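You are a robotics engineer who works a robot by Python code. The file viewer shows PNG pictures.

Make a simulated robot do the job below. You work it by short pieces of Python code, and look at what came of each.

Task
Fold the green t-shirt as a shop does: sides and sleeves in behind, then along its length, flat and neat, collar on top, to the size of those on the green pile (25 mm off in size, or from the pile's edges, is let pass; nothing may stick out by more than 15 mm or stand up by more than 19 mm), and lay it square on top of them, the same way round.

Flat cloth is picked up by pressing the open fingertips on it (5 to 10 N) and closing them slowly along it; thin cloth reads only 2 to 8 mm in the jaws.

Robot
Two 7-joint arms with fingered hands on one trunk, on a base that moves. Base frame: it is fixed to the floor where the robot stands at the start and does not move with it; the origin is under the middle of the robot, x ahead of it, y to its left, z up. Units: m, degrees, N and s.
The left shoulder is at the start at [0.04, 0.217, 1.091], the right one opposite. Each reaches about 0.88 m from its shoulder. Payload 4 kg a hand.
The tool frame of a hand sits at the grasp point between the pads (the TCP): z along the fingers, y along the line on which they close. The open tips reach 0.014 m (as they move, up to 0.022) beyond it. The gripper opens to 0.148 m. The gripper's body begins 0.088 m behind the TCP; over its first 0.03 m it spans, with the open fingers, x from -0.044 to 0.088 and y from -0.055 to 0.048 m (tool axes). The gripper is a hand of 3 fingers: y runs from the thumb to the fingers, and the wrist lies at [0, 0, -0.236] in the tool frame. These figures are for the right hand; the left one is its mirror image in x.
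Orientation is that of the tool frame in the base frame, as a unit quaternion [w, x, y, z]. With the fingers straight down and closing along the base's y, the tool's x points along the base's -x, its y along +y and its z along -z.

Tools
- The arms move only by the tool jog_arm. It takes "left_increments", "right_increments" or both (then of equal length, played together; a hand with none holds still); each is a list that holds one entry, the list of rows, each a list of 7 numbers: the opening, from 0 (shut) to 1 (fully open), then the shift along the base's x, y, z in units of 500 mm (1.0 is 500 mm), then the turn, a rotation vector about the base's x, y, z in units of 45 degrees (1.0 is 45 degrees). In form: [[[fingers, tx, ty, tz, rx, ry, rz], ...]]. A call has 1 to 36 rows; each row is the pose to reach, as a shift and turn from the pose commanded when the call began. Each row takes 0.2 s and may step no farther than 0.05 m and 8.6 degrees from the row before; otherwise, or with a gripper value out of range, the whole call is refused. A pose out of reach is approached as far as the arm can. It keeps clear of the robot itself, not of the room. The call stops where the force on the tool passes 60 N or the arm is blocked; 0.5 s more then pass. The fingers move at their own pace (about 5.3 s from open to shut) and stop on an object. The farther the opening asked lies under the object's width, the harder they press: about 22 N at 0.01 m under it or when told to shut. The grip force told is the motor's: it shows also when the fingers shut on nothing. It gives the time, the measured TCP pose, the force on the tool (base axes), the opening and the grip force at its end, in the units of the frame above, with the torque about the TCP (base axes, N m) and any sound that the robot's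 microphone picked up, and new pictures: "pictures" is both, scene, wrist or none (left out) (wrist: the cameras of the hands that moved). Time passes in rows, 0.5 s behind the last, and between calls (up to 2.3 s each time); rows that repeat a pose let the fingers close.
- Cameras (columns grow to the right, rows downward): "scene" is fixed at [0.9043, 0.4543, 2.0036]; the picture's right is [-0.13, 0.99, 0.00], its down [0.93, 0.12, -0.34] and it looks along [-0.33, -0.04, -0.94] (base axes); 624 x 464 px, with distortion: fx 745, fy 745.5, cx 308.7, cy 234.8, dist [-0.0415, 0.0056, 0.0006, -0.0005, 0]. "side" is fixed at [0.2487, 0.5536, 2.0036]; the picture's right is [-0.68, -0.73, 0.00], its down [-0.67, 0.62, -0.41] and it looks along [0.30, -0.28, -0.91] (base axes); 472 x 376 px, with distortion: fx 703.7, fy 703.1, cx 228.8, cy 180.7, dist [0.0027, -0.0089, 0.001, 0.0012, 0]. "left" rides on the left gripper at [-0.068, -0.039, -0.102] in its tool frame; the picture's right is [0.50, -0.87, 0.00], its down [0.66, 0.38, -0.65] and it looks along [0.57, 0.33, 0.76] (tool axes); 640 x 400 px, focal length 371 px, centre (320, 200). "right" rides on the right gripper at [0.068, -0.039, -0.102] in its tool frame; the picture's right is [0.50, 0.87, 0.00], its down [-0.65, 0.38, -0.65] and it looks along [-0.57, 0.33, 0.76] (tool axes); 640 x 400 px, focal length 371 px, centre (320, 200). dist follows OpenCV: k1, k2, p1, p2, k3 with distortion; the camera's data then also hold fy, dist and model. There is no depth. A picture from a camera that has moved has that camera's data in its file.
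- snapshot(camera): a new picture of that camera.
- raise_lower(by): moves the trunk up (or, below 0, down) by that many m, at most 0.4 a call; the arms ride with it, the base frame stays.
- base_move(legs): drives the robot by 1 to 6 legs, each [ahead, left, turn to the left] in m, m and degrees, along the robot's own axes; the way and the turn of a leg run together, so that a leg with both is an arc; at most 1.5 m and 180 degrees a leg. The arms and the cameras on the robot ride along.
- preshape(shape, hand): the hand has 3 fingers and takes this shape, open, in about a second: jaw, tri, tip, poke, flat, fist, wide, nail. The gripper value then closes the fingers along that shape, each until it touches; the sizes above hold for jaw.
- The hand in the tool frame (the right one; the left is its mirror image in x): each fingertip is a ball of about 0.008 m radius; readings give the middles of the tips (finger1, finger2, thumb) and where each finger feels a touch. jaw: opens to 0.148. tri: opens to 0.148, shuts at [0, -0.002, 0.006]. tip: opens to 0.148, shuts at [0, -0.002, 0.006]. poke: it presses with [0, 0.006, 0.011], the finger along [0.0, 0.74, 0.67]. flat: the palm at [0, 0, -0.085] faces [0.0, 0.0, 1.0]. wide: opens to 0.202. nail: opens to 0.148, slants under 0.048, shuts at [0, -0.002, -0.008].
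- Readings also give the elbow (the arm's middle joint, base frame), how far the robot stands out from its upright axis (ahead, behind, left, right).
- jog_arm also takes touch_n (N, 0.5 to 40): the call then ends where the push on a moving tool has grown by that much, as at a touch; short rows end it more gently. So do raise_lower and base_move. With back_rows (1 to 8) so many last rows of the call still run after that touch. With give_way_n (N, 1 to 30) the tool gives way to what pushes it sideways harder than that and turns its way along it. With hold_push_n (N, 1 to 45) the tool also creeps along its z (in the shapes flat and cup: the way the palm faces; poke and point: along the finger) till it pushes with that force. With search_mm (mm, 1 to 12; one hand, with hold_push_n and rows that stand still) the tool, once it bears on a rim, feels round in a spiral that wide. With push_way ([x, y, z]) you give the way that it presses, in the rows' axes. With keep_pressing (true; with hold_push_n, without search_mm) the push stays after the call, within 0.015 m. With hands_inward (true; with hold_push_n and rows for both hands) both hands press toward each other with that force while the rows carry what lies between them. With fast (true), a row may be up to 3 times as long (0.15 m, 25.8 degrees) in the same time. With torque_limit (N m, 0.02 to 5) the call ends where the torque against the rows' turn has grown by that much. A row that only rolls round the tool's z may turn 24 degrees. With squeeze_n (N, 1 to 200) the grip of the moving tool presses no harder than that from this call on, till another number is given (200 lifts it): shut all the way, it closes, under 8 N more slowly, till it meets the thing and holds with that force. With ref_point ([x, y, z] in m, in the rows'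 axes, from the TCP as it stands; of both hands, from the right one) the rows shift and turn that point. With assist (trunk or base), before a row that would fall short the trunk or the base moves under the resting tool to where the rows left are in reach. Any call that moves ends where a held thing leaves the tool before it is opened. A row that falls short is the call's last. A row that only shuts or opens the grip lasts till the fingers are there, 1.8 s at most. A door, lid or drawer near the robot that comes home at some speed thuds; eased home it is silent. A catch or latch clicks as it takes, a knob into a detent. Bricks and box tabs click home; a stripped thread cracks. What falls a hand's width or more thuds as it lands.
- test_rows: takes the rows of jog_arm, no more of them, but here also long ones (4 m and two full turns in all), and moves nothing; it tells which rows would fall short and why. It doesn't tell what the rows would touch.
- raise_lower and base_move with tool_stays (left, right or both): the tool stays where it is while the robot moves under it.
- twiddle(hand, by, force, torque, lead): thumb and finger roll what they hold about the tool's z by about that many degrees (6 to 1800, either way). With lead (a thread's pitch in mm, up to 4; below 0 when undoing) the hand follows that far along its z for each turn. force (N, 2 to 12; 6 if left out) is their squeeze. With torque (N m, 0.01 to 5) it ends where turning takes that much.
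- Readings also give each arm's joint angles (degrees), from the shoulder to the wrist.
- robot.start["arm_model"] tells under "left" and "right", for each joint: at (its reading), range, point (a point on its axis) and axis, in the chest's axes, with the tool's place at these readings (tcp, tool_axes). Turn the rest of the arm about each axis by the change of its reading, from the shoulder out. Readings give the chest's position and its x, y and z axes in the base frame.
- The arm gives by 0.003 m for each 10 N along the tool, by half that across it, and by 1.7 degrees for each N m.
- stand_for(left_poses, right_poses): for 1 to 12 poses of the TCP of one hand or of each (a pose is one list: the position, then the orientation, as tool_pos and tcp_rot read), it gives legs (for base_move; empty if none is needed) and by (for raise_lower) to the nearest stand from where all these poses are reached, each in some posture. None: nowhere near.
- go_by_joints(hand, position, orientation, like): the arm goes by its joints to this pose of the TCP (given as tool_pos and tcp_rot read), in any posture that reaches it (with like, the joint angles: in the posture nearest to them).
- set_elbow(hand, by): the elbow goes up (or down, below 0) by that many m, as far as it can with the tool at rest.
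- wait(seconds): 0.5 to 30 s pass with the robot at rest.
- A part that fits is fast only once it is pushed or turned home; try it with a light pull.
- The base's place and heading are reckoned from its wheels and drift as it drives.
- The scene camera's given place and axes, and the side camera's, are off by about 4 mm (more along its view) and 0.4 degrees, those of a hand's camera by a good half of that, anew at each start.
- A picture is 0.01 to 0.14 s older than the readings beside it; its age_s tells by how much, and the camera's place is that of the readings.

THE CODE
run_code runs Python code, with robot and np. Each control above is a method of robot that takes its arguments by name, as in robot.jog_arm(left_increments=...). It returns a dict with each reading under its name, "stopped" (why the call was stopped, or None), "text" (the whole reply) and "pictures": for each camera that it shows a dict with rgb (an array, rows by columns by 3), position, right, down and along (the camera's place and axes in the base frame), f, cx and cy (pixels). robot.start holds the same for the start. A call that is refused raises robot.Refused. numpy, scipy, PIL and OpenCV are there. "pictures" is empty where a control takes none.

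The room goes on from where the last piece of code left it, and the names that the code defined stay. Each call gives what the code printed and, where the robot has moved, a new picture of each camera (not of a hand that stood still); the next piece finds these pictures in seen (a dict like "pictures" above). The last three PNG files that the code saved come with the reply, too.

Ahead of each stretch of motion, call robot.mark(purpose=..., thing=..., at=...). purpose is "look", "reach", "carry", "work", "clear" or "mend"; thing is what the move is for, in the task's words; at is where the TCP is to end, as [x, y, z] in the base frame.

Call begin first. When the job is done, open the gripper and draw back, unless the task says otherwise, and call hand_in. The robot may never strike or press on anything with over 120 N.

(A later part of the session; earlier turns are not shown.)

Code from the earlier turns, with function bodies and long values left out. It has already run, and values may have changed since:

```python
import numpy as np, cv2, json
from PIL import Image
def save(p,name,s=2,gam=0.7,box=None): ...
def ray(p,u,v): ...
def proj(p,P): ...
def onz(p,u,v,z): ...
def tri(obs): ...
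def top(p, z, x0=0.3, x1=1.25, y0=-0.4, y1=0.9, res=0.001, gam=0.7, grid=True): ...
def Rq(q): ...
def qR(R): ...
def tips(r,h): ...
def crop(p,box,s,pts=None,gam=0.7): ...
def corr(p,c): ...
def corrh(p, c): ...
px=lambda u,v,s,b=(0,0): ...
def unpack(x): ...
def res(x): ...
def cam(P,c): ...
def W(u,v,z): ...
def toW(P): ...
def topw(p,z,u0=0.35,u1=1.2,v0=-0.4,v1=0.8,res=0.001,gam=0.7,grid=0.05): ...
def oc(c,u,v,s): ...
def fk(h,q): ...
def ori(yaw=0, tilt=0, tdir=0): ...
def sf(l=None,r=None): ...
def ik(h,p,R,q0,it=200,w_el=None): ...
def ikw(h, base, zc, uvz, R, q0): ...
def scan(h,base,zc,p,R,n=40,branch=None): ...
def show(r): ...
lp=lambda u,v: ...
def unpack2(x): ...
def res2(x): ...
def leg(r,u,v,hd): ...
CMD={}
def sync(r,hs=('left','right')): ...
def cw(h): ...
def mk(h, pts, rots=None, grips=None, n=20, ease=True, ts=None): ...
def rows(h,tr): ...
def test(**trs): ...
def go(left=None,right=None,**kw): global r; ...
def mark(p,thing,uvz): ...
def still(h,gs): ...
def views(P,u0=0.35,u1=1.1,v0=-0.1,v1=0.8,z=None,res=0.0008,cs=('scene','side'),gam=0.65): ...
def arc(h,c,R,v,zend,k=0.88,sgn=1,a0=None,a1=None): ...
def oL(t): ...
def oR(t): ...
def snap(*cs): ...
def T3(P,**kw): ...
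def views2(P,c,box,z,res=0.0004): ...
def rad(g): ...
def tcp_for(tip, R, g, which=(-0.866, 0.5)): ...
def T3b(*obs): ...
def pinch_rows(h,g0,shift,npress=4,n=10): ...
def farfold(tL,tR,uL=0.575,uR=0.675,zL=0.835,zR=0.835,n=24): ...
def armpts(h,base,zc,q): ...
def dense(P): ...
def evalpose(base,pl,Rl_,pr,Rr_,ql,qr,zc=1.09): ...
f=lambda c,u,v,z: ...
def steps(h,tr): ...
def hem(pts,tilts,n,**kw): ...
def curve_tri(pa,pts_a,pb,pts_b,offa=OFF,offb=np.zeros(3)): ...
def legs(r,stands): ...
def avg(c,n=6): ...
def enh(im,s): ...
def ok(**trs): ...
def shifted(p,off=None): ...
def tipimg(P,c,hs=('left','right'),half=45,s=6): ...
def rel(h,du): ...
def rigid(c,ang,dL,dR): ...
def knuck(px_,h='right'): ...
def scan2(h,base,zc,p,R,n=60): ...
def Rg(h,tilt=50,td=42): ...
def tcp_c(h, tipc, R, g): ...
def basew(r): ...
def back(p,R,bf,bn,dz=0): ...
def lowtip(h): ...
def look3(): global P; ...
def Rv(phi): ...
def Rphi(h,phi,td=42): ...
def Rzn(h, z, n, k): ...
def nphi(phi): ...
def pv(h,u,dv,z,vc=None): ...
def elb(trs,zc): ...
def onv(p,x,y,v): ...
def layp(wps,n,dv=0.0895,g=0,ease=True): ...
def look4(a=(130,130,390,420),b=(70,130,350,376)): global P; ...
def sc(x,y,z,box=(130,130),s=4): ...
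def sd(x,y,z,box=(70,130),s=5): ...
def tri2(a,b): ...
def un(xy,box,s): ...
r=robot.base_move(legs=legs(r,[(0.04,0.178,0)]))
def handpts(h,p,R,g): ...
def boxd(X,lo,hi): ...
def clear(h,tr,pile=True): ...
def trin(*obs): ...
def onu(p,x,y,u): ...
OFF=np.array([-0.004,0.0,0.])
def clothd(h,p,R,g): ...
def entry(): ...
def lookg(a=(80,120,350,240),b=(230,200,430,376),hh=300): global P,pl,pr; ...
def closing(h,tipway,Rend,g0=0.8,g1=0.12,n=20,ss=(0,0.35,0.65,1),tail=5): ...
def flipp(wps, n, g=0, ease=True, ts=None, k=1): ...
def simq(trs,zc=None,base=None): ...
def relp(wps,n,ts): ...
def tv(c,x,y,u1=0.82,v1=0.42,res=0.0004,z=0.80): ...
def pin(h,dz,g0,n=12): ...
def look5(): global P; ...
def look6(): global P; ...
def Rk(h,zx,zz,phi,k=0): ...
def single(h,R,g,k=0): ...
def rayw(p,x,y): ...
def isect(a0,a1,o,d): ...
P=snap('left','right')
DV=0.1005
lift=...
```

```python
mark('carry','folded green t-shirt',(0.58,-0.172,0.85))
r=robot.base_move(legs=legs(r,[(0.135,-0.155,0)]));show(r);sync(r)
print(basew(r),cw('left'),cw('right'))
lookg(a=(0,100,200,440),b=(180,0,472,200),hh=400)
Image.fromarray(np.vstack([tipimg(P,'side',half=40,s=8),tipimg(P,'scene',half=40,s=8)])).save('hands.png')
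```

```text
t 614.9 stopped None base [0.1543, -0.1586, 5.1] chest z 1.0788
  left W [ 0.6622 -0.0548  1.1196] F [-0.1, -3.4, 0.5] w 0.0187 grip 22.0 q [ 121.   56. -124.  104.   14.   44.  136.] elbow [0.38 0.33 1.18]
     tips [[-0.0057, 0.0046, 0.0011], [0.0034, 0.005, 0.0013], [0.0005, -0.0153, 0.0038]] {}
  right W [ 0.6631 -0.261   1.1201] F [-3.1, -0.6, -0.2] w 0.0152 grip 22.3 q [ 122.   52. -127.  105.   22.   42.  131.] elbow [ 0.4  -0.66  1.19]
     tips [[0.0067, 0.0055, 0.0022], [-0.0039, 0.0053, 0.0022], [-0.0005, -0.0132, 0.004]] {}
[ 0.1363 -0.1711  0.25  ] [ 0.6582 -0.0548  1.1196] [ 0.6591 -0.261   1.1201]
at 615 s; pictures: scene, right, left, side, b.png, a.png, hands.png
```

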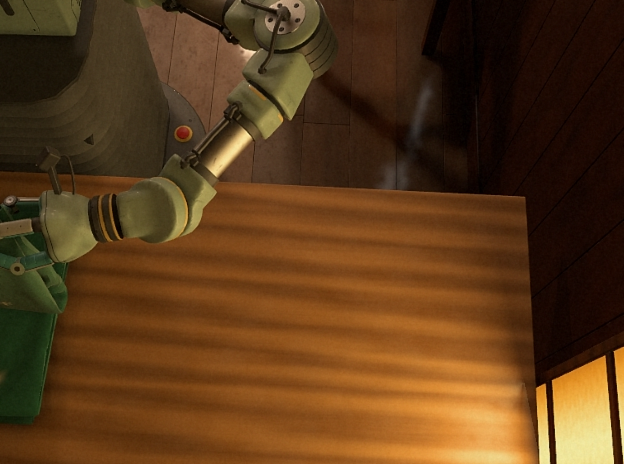

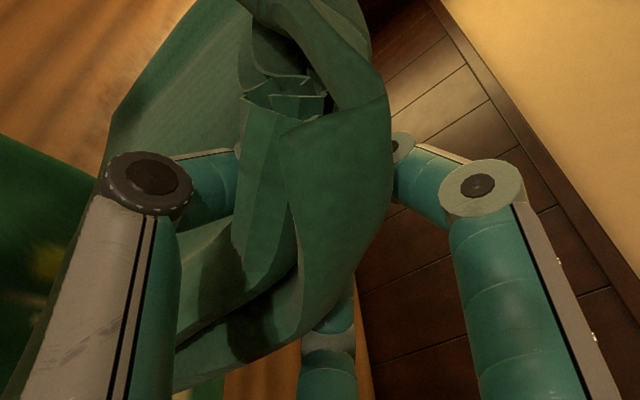

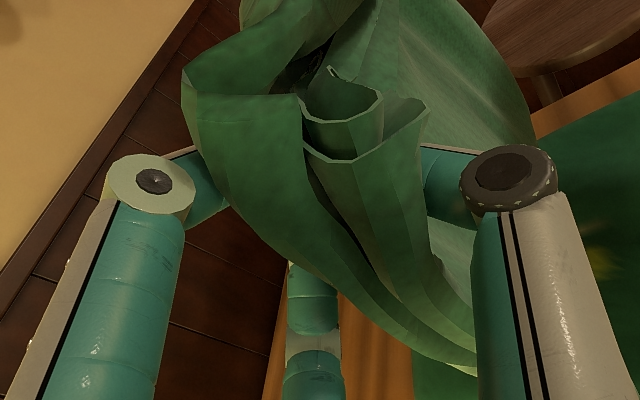

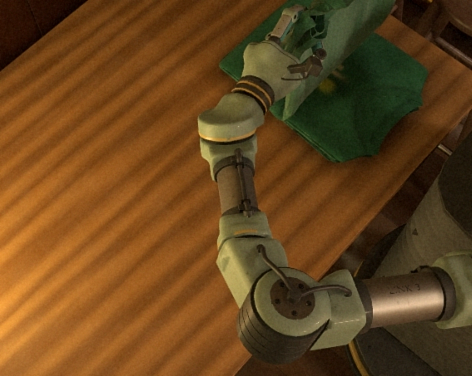

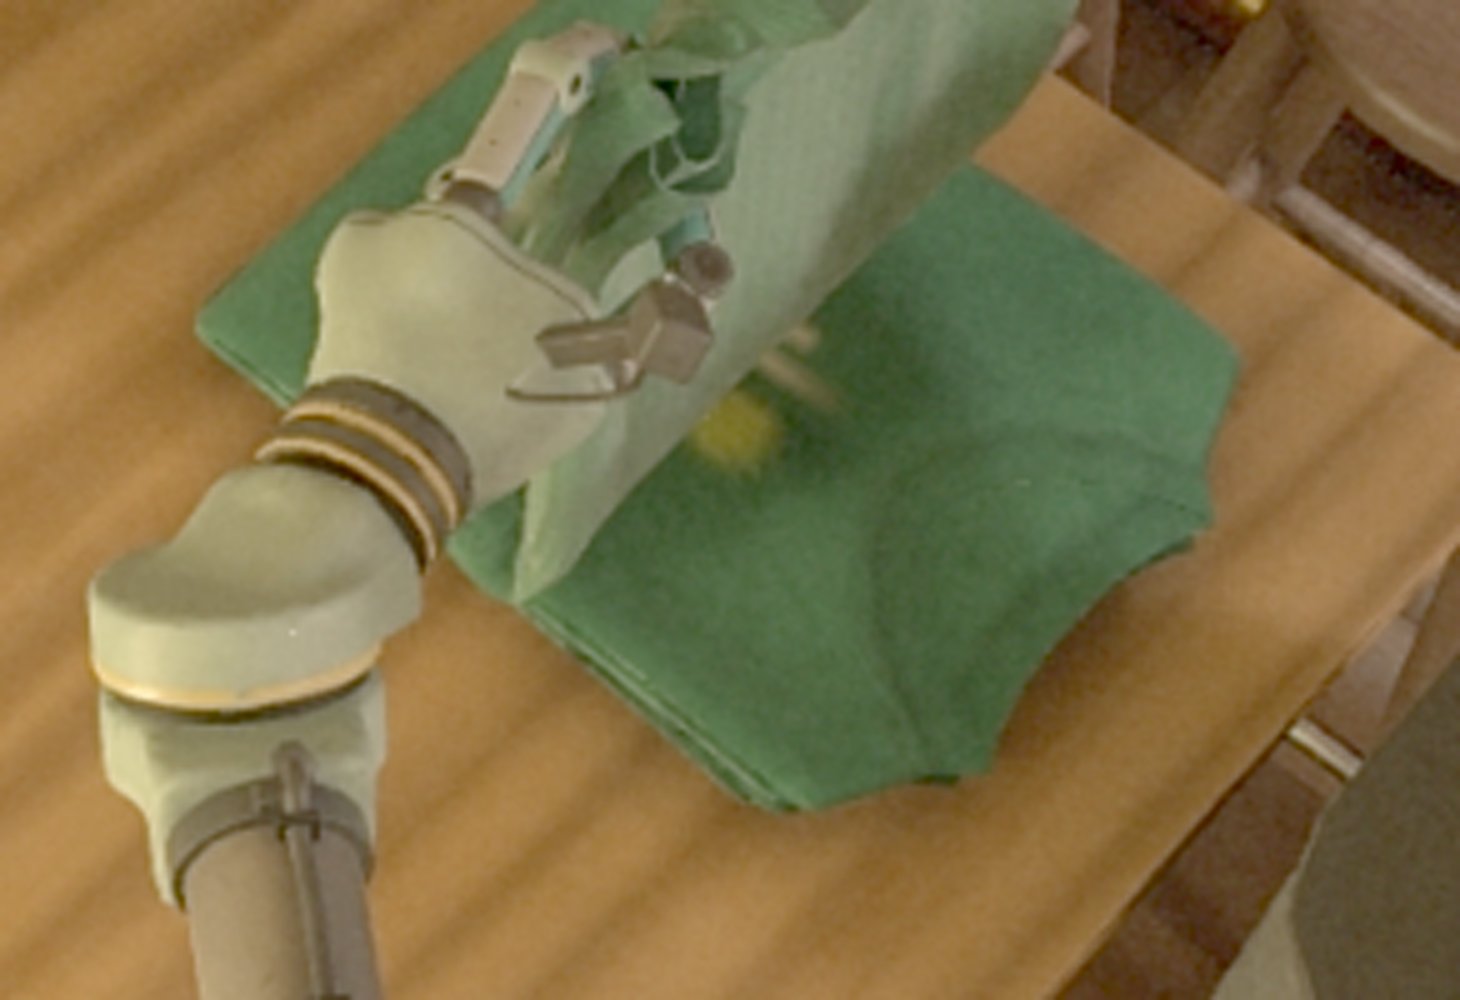

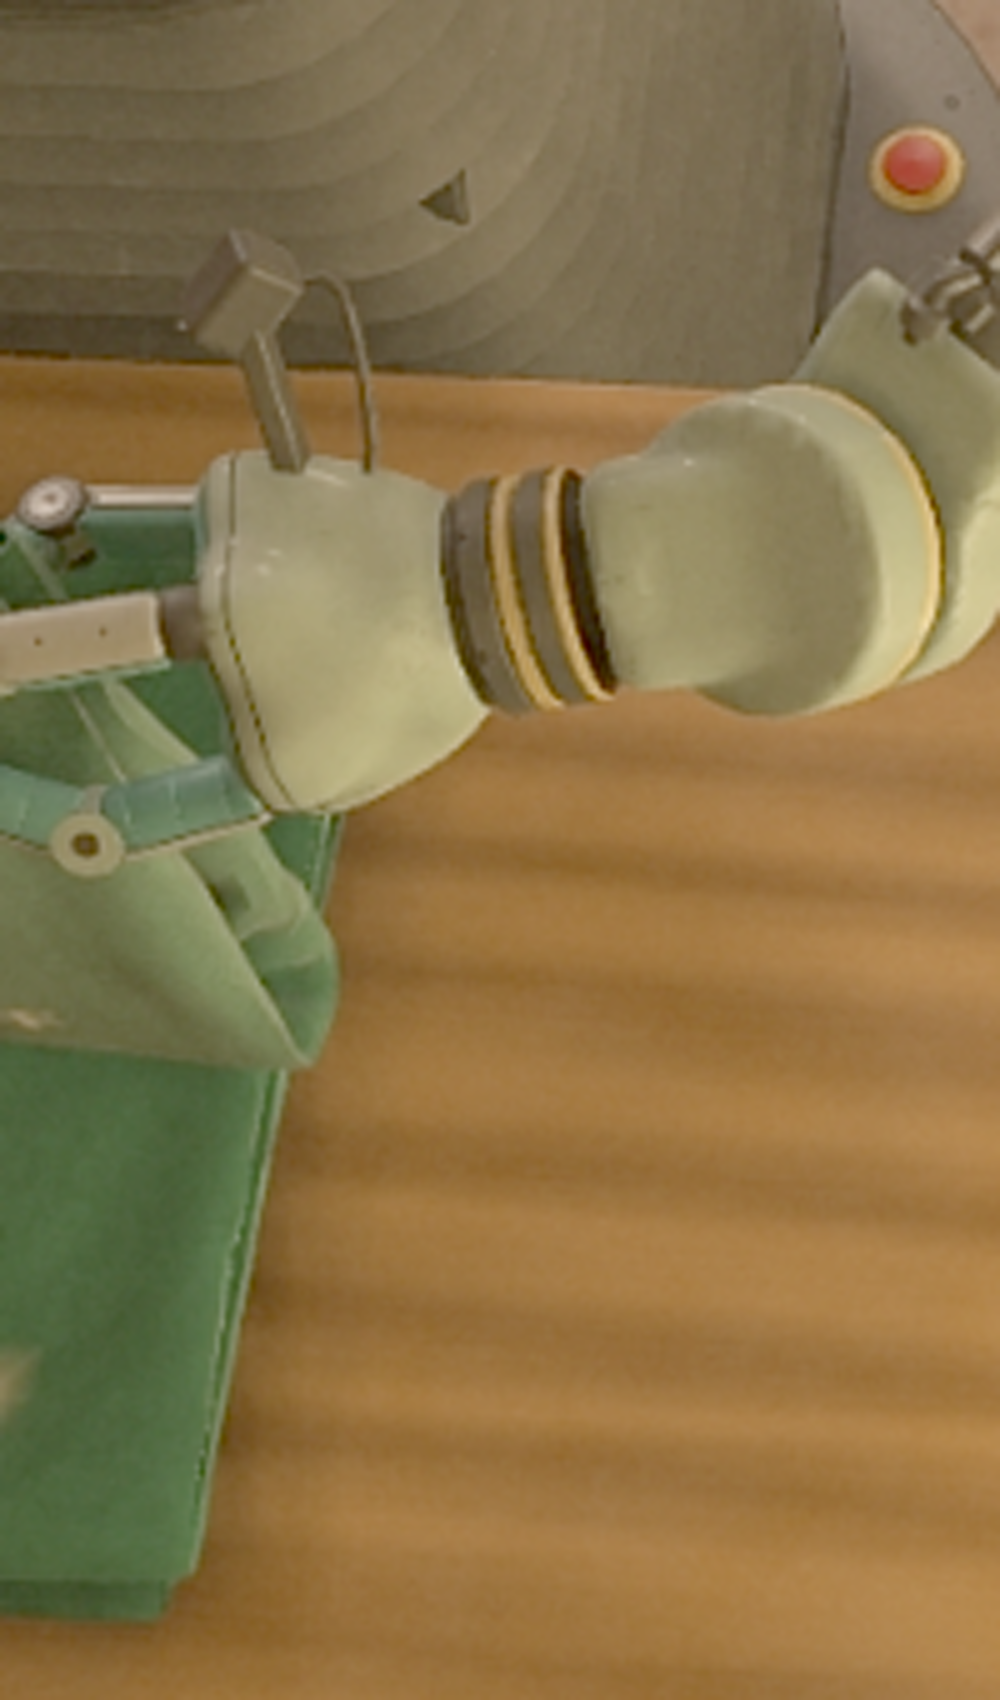

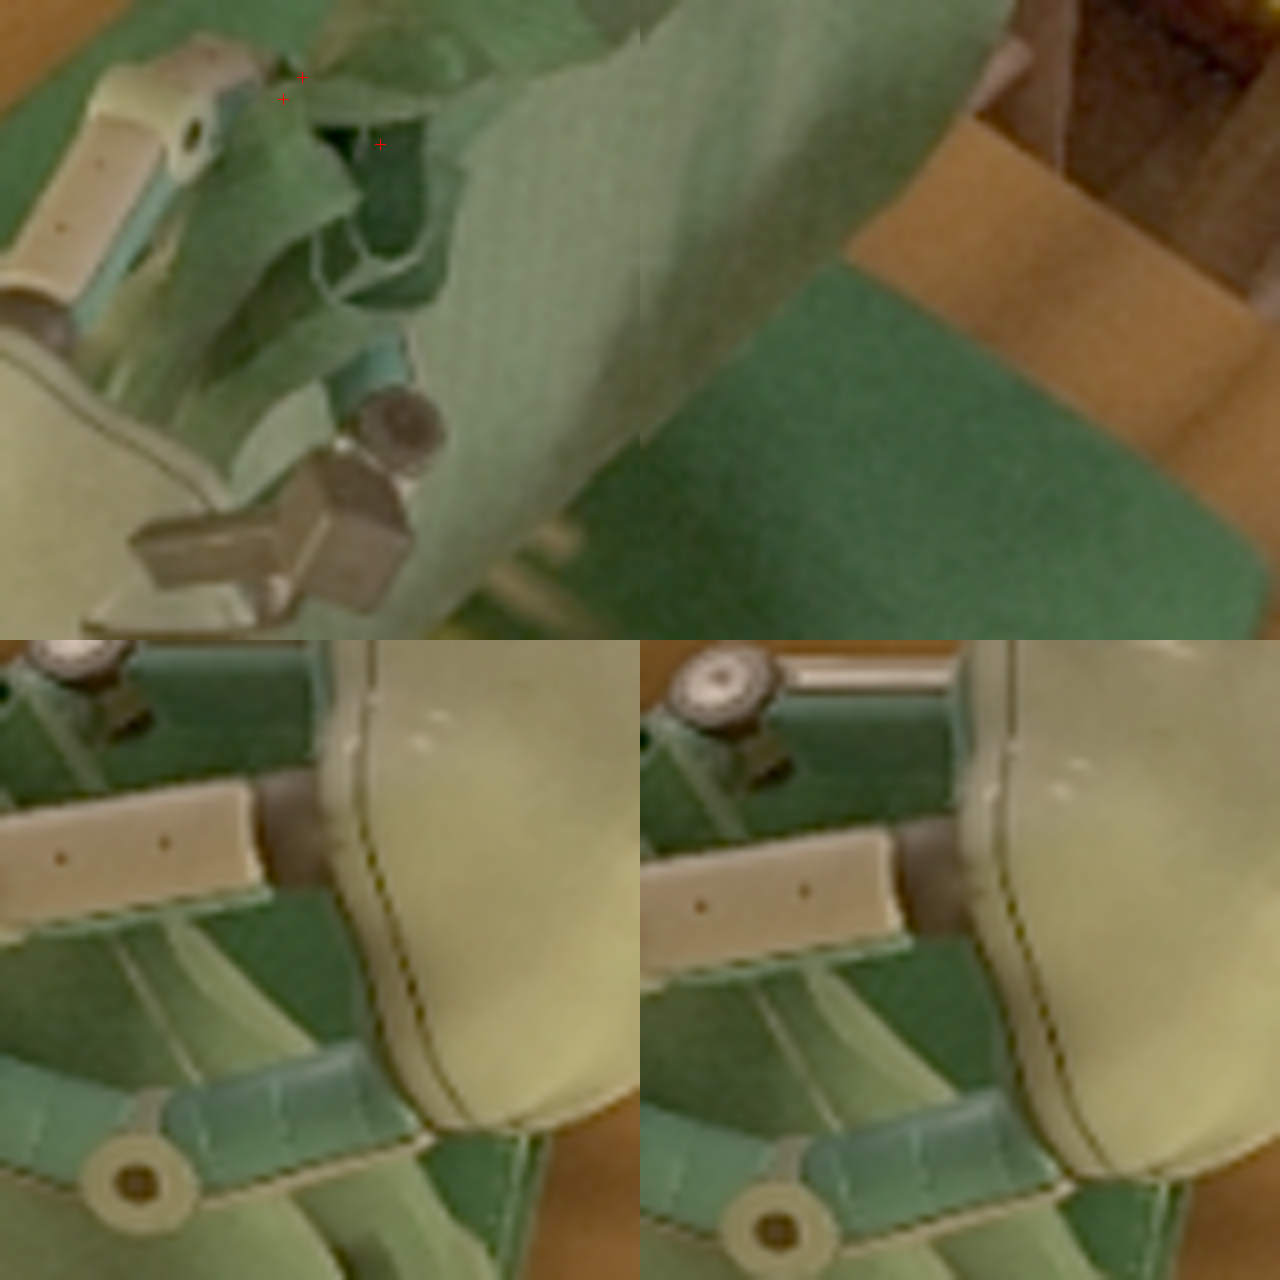

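```python
S,D=cam(P,'scene'),cam(P,'side')
b1=trin((S,un((1097,412),(60,60),5)),(D,un((424,627),(130,130),5)));a1=trin((S,un((52,497),(0,100),5)),(D,un((707,266),(180,0),5)))
print(b1,a1,a1[0]-b1[0])
print('odometry',np.array([0.6622,-0.0548,1.1196])-[0.5634,0.2934,1.12])
for nm,bb,aa,z in[('fj',(1147,742),(87,845),1.105),('tj',(1097,412),(52,497),b1[0][2]),('cam',(1365,132),(235,231),1.19)]:
    print(nm,sc(*aa,z,(0,100),5)-sc(*bb,z,(60,60),5))
for nm,bb,aa,z in[('hole',(262,457),(574,88),1.16),('tj',(424,627),(707,266),b1[0][2])]:
    print(nm,sd(*aa,z,(180,0),5)-sd(*bb,z,(130,130),5))
print('fold L',trin((S,un((305,1063),(0,100),5)),(D,un((448,545),(180,0),5))), 'hem side',trin((S,un((335,965),(0,100),5)),(D,un((517,598),(180,0),5))))
print('pile far left',trin((S,un((195,1572),(0,100),5)),(D,un((197,320),(180,0),5))))
print('pile corners side',[sd(*xy,0.813,(180,0),5) for xy in[(197,320),(808,808),(990,770),(1212,525),(1240,358)]])
```

```text
(array([0.5004, 0.3275, 1.1207]), np.float64(0.0009)) (array([ 0.5983, -0.0106,  1.1212]), np.float64(0.0004)) [ 0.0979 -0.3381  0.0005]
odometry [ 0.0988 -0.3482 -0.0004]
fj [ 0.0989 -0.3366  0.    ]
tj [ 0.0978 -0.3379  0.    ]
cam [ 0.1001 -0.3414  0.    ]
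hole [ 0.1002 -0.3402  0.    ]
tj [ 0.0979 -0.3389  0.    ]
fold L (array([ 0.682 , -0.0124,  0.8547]), np.float64(0.0011)) hem side (array([ 0.6488, -0.0107,  0.8535]), np.float64(0.0013))
pile far left (array([ 0.8359, -0.0369,  0.8181]), np.float64(0.0014))
pile corners side [array([ 0.8381, -0.0409,  0.813 ]), array([ 0.5223, -0.0367,  0.813 ]), array([ 0.4818, -0.0955,  0.813 ]), array([ 0.4832, -0.2384,  0.813 ]), array([ 0.5203, -0.3082,  0.813 ])]
at 615 s; pictures: none, as the robot has not moved
```

```python
OFF[:]=[-0.0045,0.0095,0];sync(r)
for h in('left','right'): CMD[h][2]=0
print(cw('left'),cw('right'))
DV=0.1025;VP=-0.171
t1=flipp([(0.76,1.118,76,0.22,-0.05,DV,-0.163),(0.84,1.102,78,0.24,-0.05,DV,VP)],16,k=0)
print(ok(**t1),[steps(h,t1[h]) for h in t1]);simq(t1)
if ok(**t1): go(**t1)
lookg(a=(0,200,200,464),b=(150,0,442,200),hh=400)
```

```text
[ 0.6577 -0.0453  1.1196] [ 0.6586 -0.2515  1.1201]
True [(np.float64(0.0152), np.float64(0.41)), (np.float64(0.0151), np.float64(0.41))]
left min [ 103.   27. -124.   45.    8.   45.  136.] max [ 119.   55. -122.  101.   14.   75.  137.] end [ 103.   27. -123.   45.    8.   75.  137.] err 0.0002 elbow v [0.196 0.338]
right min [ 105.   27. -128.   45.   11.   43.  131.] max [ 121.   51. -127.  103.   21.   78.  135.] end [ 105.   27. -128.   45.   11.   78.  135.] err 0.0002 elbow v [-0.648 -0.525]
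t 619.9 stopped None base [0.1543, -0.1585, 5.1] chest z 1.0785
  left W [ 0.8451 -0.0783  1.1019] F [-0.4, -3.0, 0.4] w 0.0187 grip 21.8 q [ 105.   28. -122.   50.    8.   72.  138.] elbow [0.51 0.2  1.15]
     tips [[-0.0057, 0.0046, 0.0011], [0.0034, 0.005, 0.0013], [0.0005, -0.0153, 0.0038]] {}
  right W [ 0.8449 -0.2835  1.1018] F [-3.7, -0.5, -0.1] w 0.0152 grip 21.3 q [ 105.   30. -123.   49.    8.   74.  137.] elbow [ 0.51 -0.55  1.15]
     tips [[0.0053, 0.0046, 0.0022], [-0.0039, 0.0053, 0.0022], [-0.0005, -0.0132, 0.004]] {}
at 620 s; pictures: scene, right, left, side, hands.png, b.png, a.png
```

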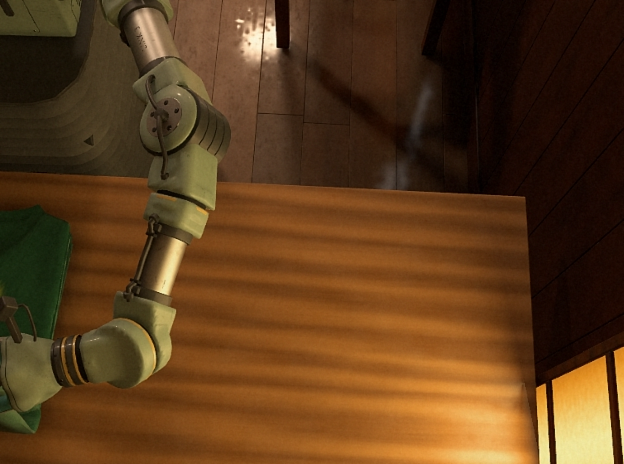

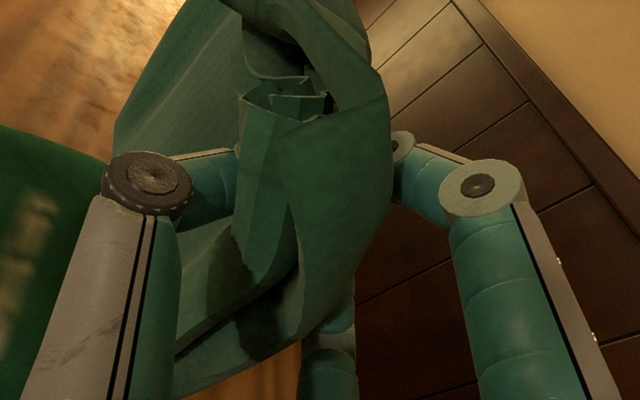

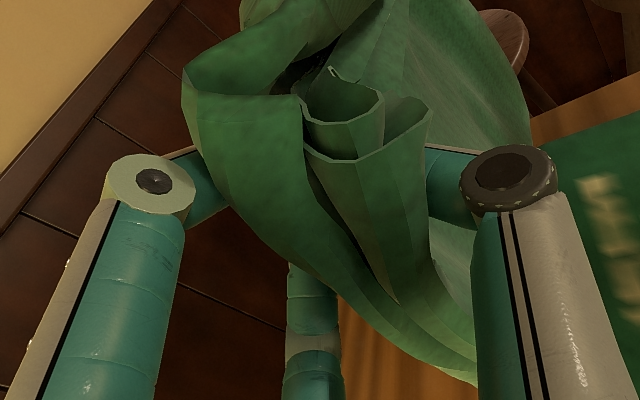

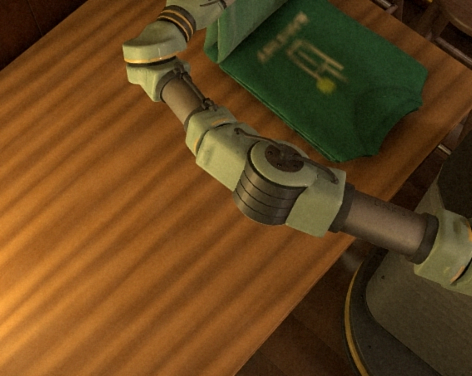

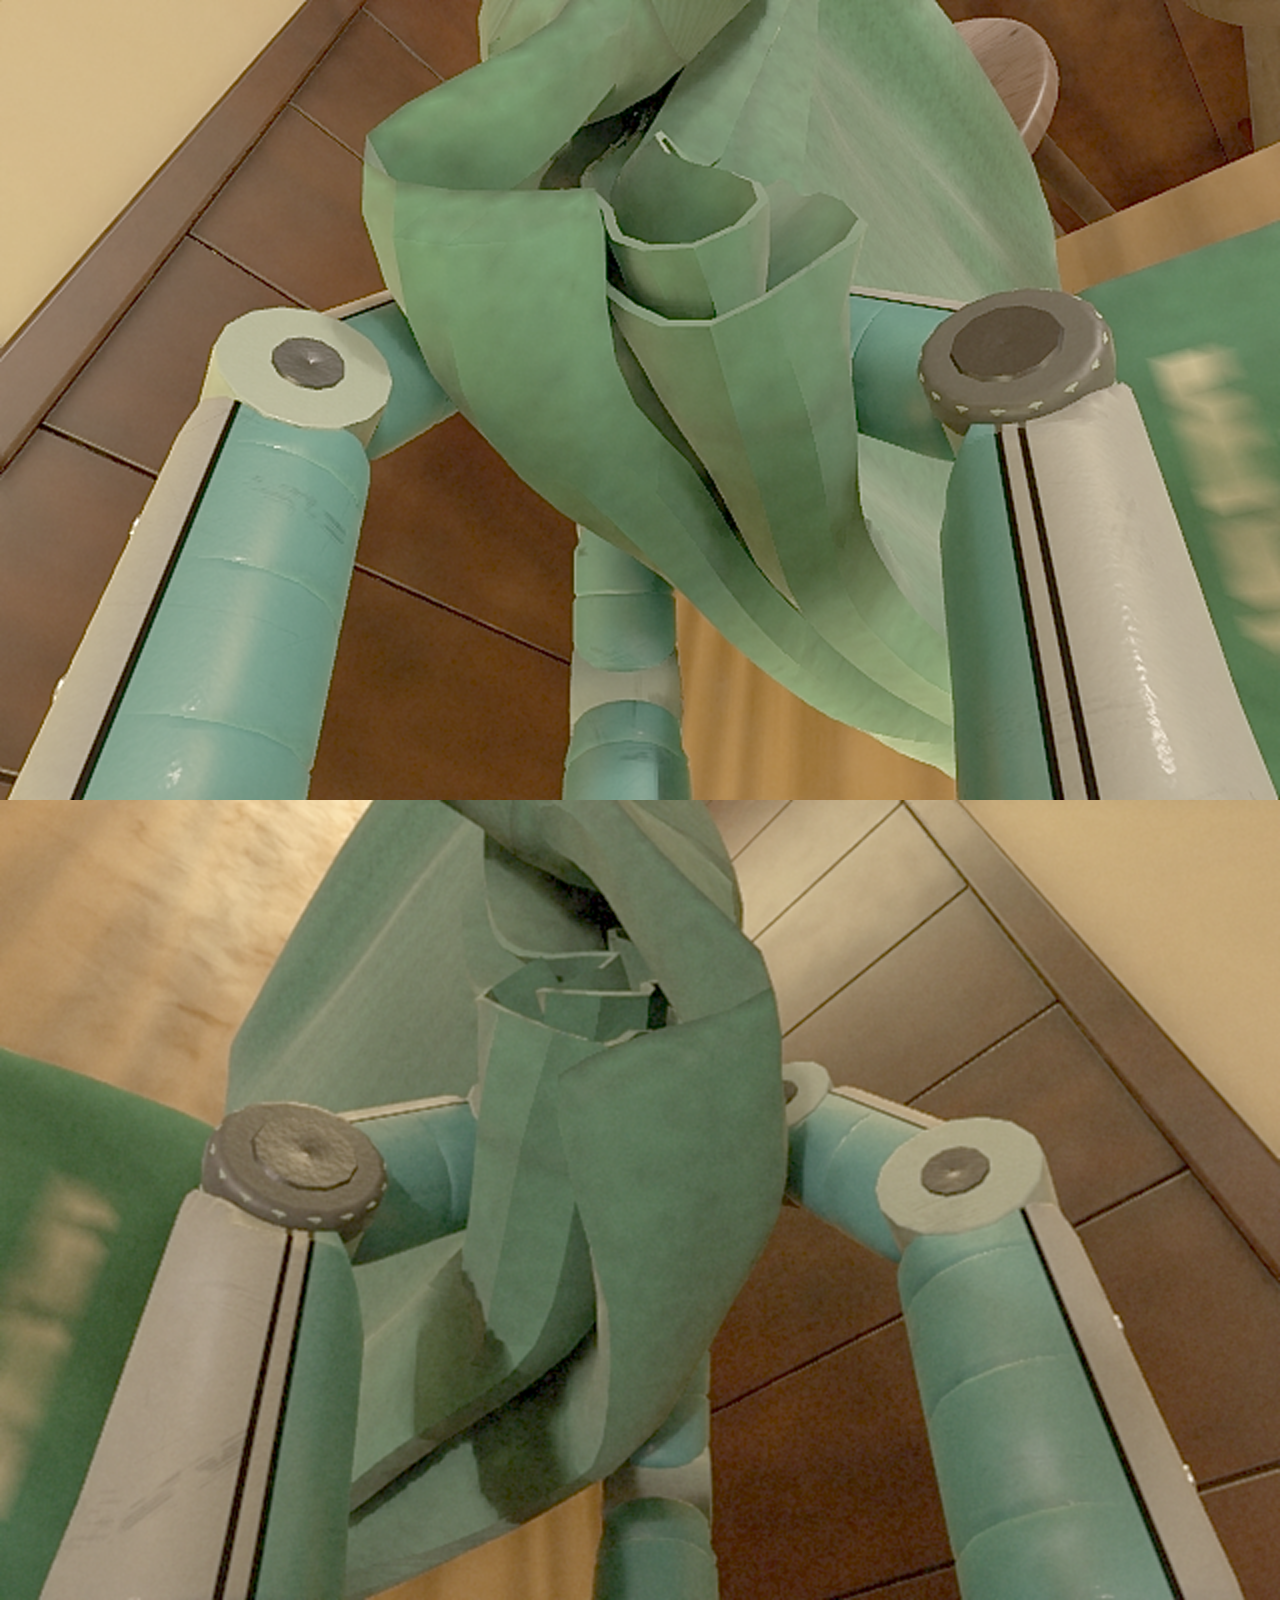

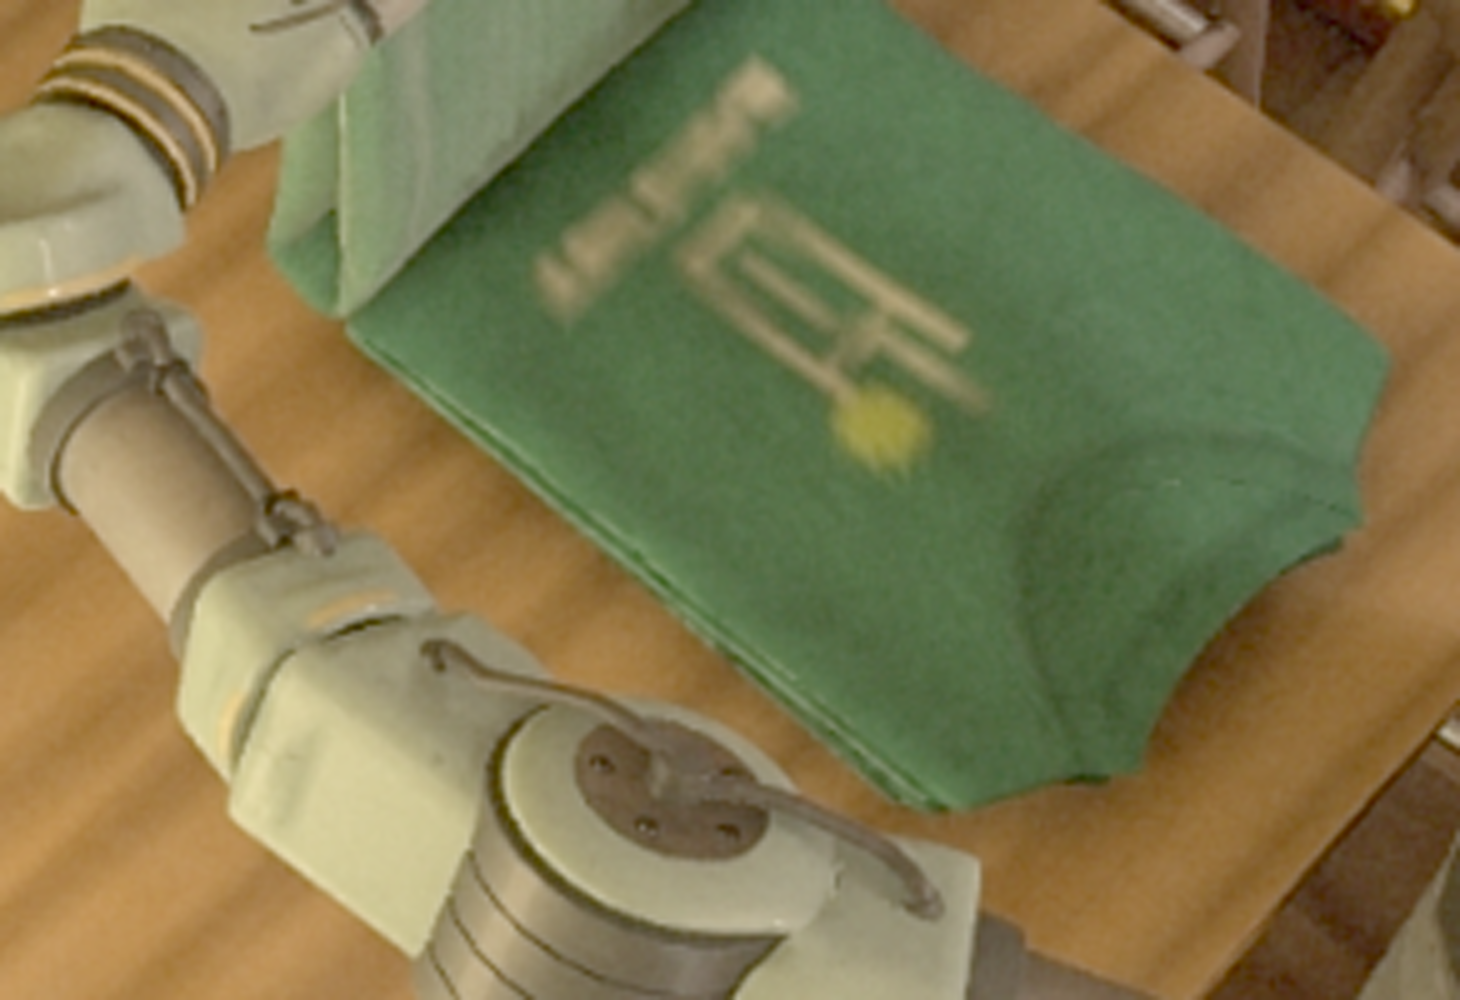

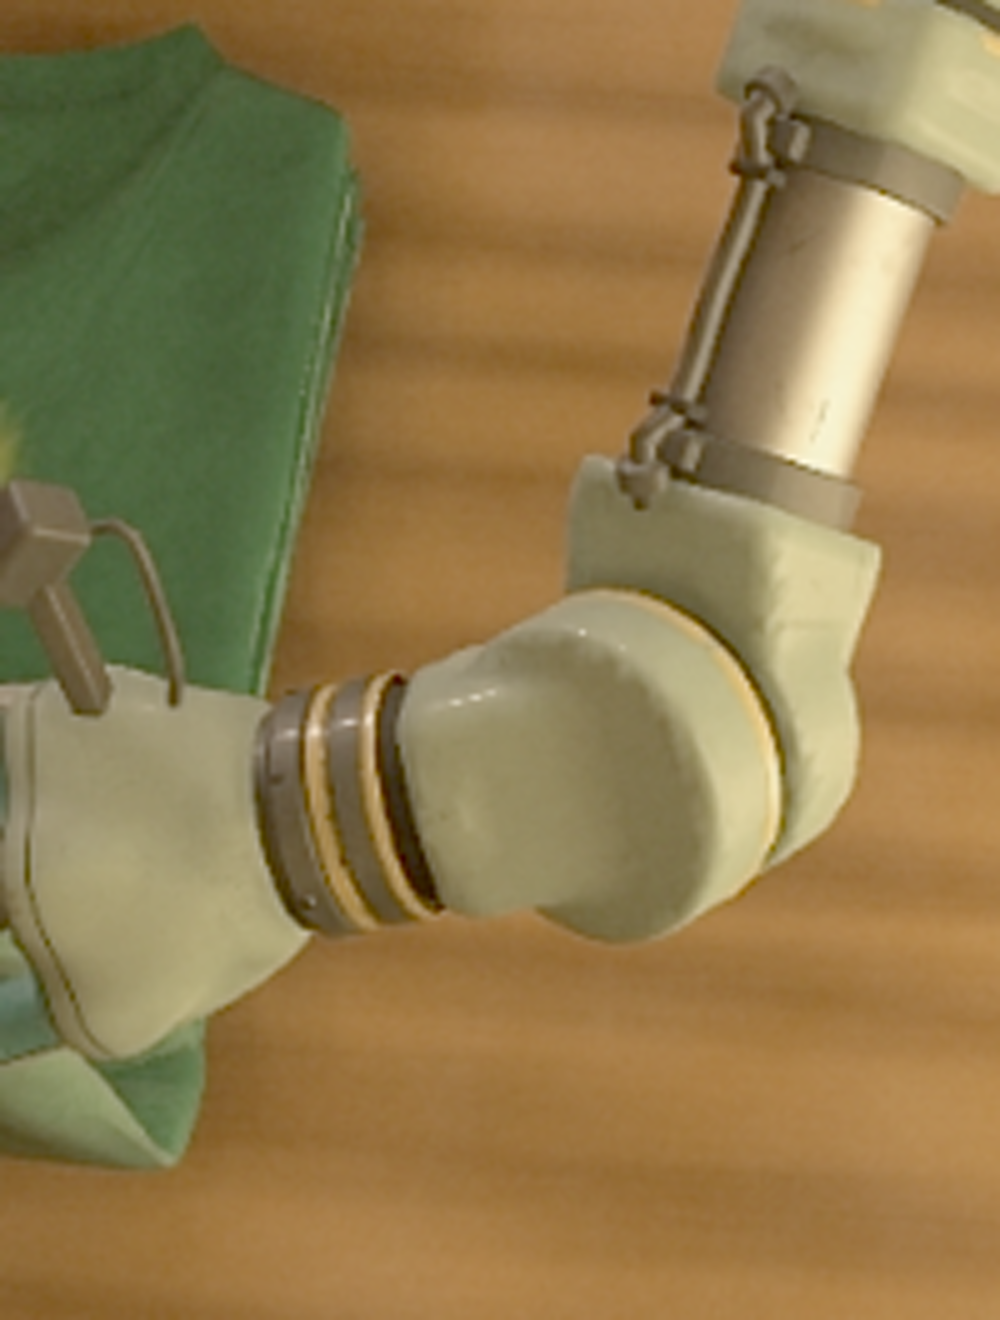

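```python
S,D=cam(P,'scene'),cam(P,'side')
print('fold L',trin((S,un((172,1165),(0,200),5)),(D,un((268,245),(150,0),5))), 'hem side',trin((S,un((205,1075),(0,200),5)),(D,un((343,315),(150,0),5))))
t2=flipp([(0.832,1.078,77,0.24,-0.05,DV,VP),(0.805,1.057,74,0.22,-0.07,DV,VP),(0.745,1.018,66,0.2,-0.1,DV,VP),(0.68,0.96,52,0.17,-0.15,DV,VP),(0.622,0.897,33,0.13,-0.2,DV,VP)],26,k=0)
print([steps(h,t2[h]) for h in t2],[clear(h,t2[h]) for h in t2]);simq(t2)
if ok(**t2): go(**t2)
lookg(a=(0,180,200,464),b=(180,0,472,200),hh=400)
```

```text
fold L (array([ 0.8666, -0.0264,  0.852 ]), np.float64(0.0003)) hem side (array([ 0.8366, -0.0336,  0.8228]), np.float64(0.003))
[(np.float64(0.0155), np.float64(2.97)), (np.float64(0.0155), np.float64(2.97))] [(0.0508, 25, 'thumb'), (0.0495, 25, 'thumb')]
left min [  87.   27. -121.   46.   -1.   38.   87.] max [ 103.   55. -112.  104.    9.   74.  137.] end [  87.   55. -112.  104.   -1.   38.   87.] err 0.0002 elbow v [0.198 0.338]
right min [  89.   28. -123.   45.   -1.   41.   85.] max [ 103.   57. -115.  103.    9.   77.  136.] end [  89.   57. -115.  103.   -1.   41.   85.] err 0.0002 elbow v [-0.67 -0.53]
t 626.5 stopped None base [0.1543, -0.1585, 5.1] chest z 1.0791
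  left W [ 0.6266 -0.0782  0.8968] F [0.5, -2.8, 1.7] w 0.0187 grip 21.8 q [  88.   56. -112.  105.   -1.   37.   87.] elbow [0.41 0.33 1.06]
     tips [[-0.005, 0.0034, 0.0007], [0.005, 0.0038, 0.0008], [0.0005, -0.0153, 0.0038]] {}
  right W [ 0.6257 -0.2835  0.8973] F [-1.8, -0.1, 0.0] w 0.0152 grip 22.0 q [  89.   58. -115.  105.   -1.   40.   85.] elbow [ 0.4  -0.68  1.06]
     tips [[0.0058, 0.0045, 0.0025], [-0.0047, 0.0062, 0.0021], [-0.0005, -0.0132, 0.004]] {}
at 627 s; pictures: scene, right, left, side, hands.png, b.png, a.png
```

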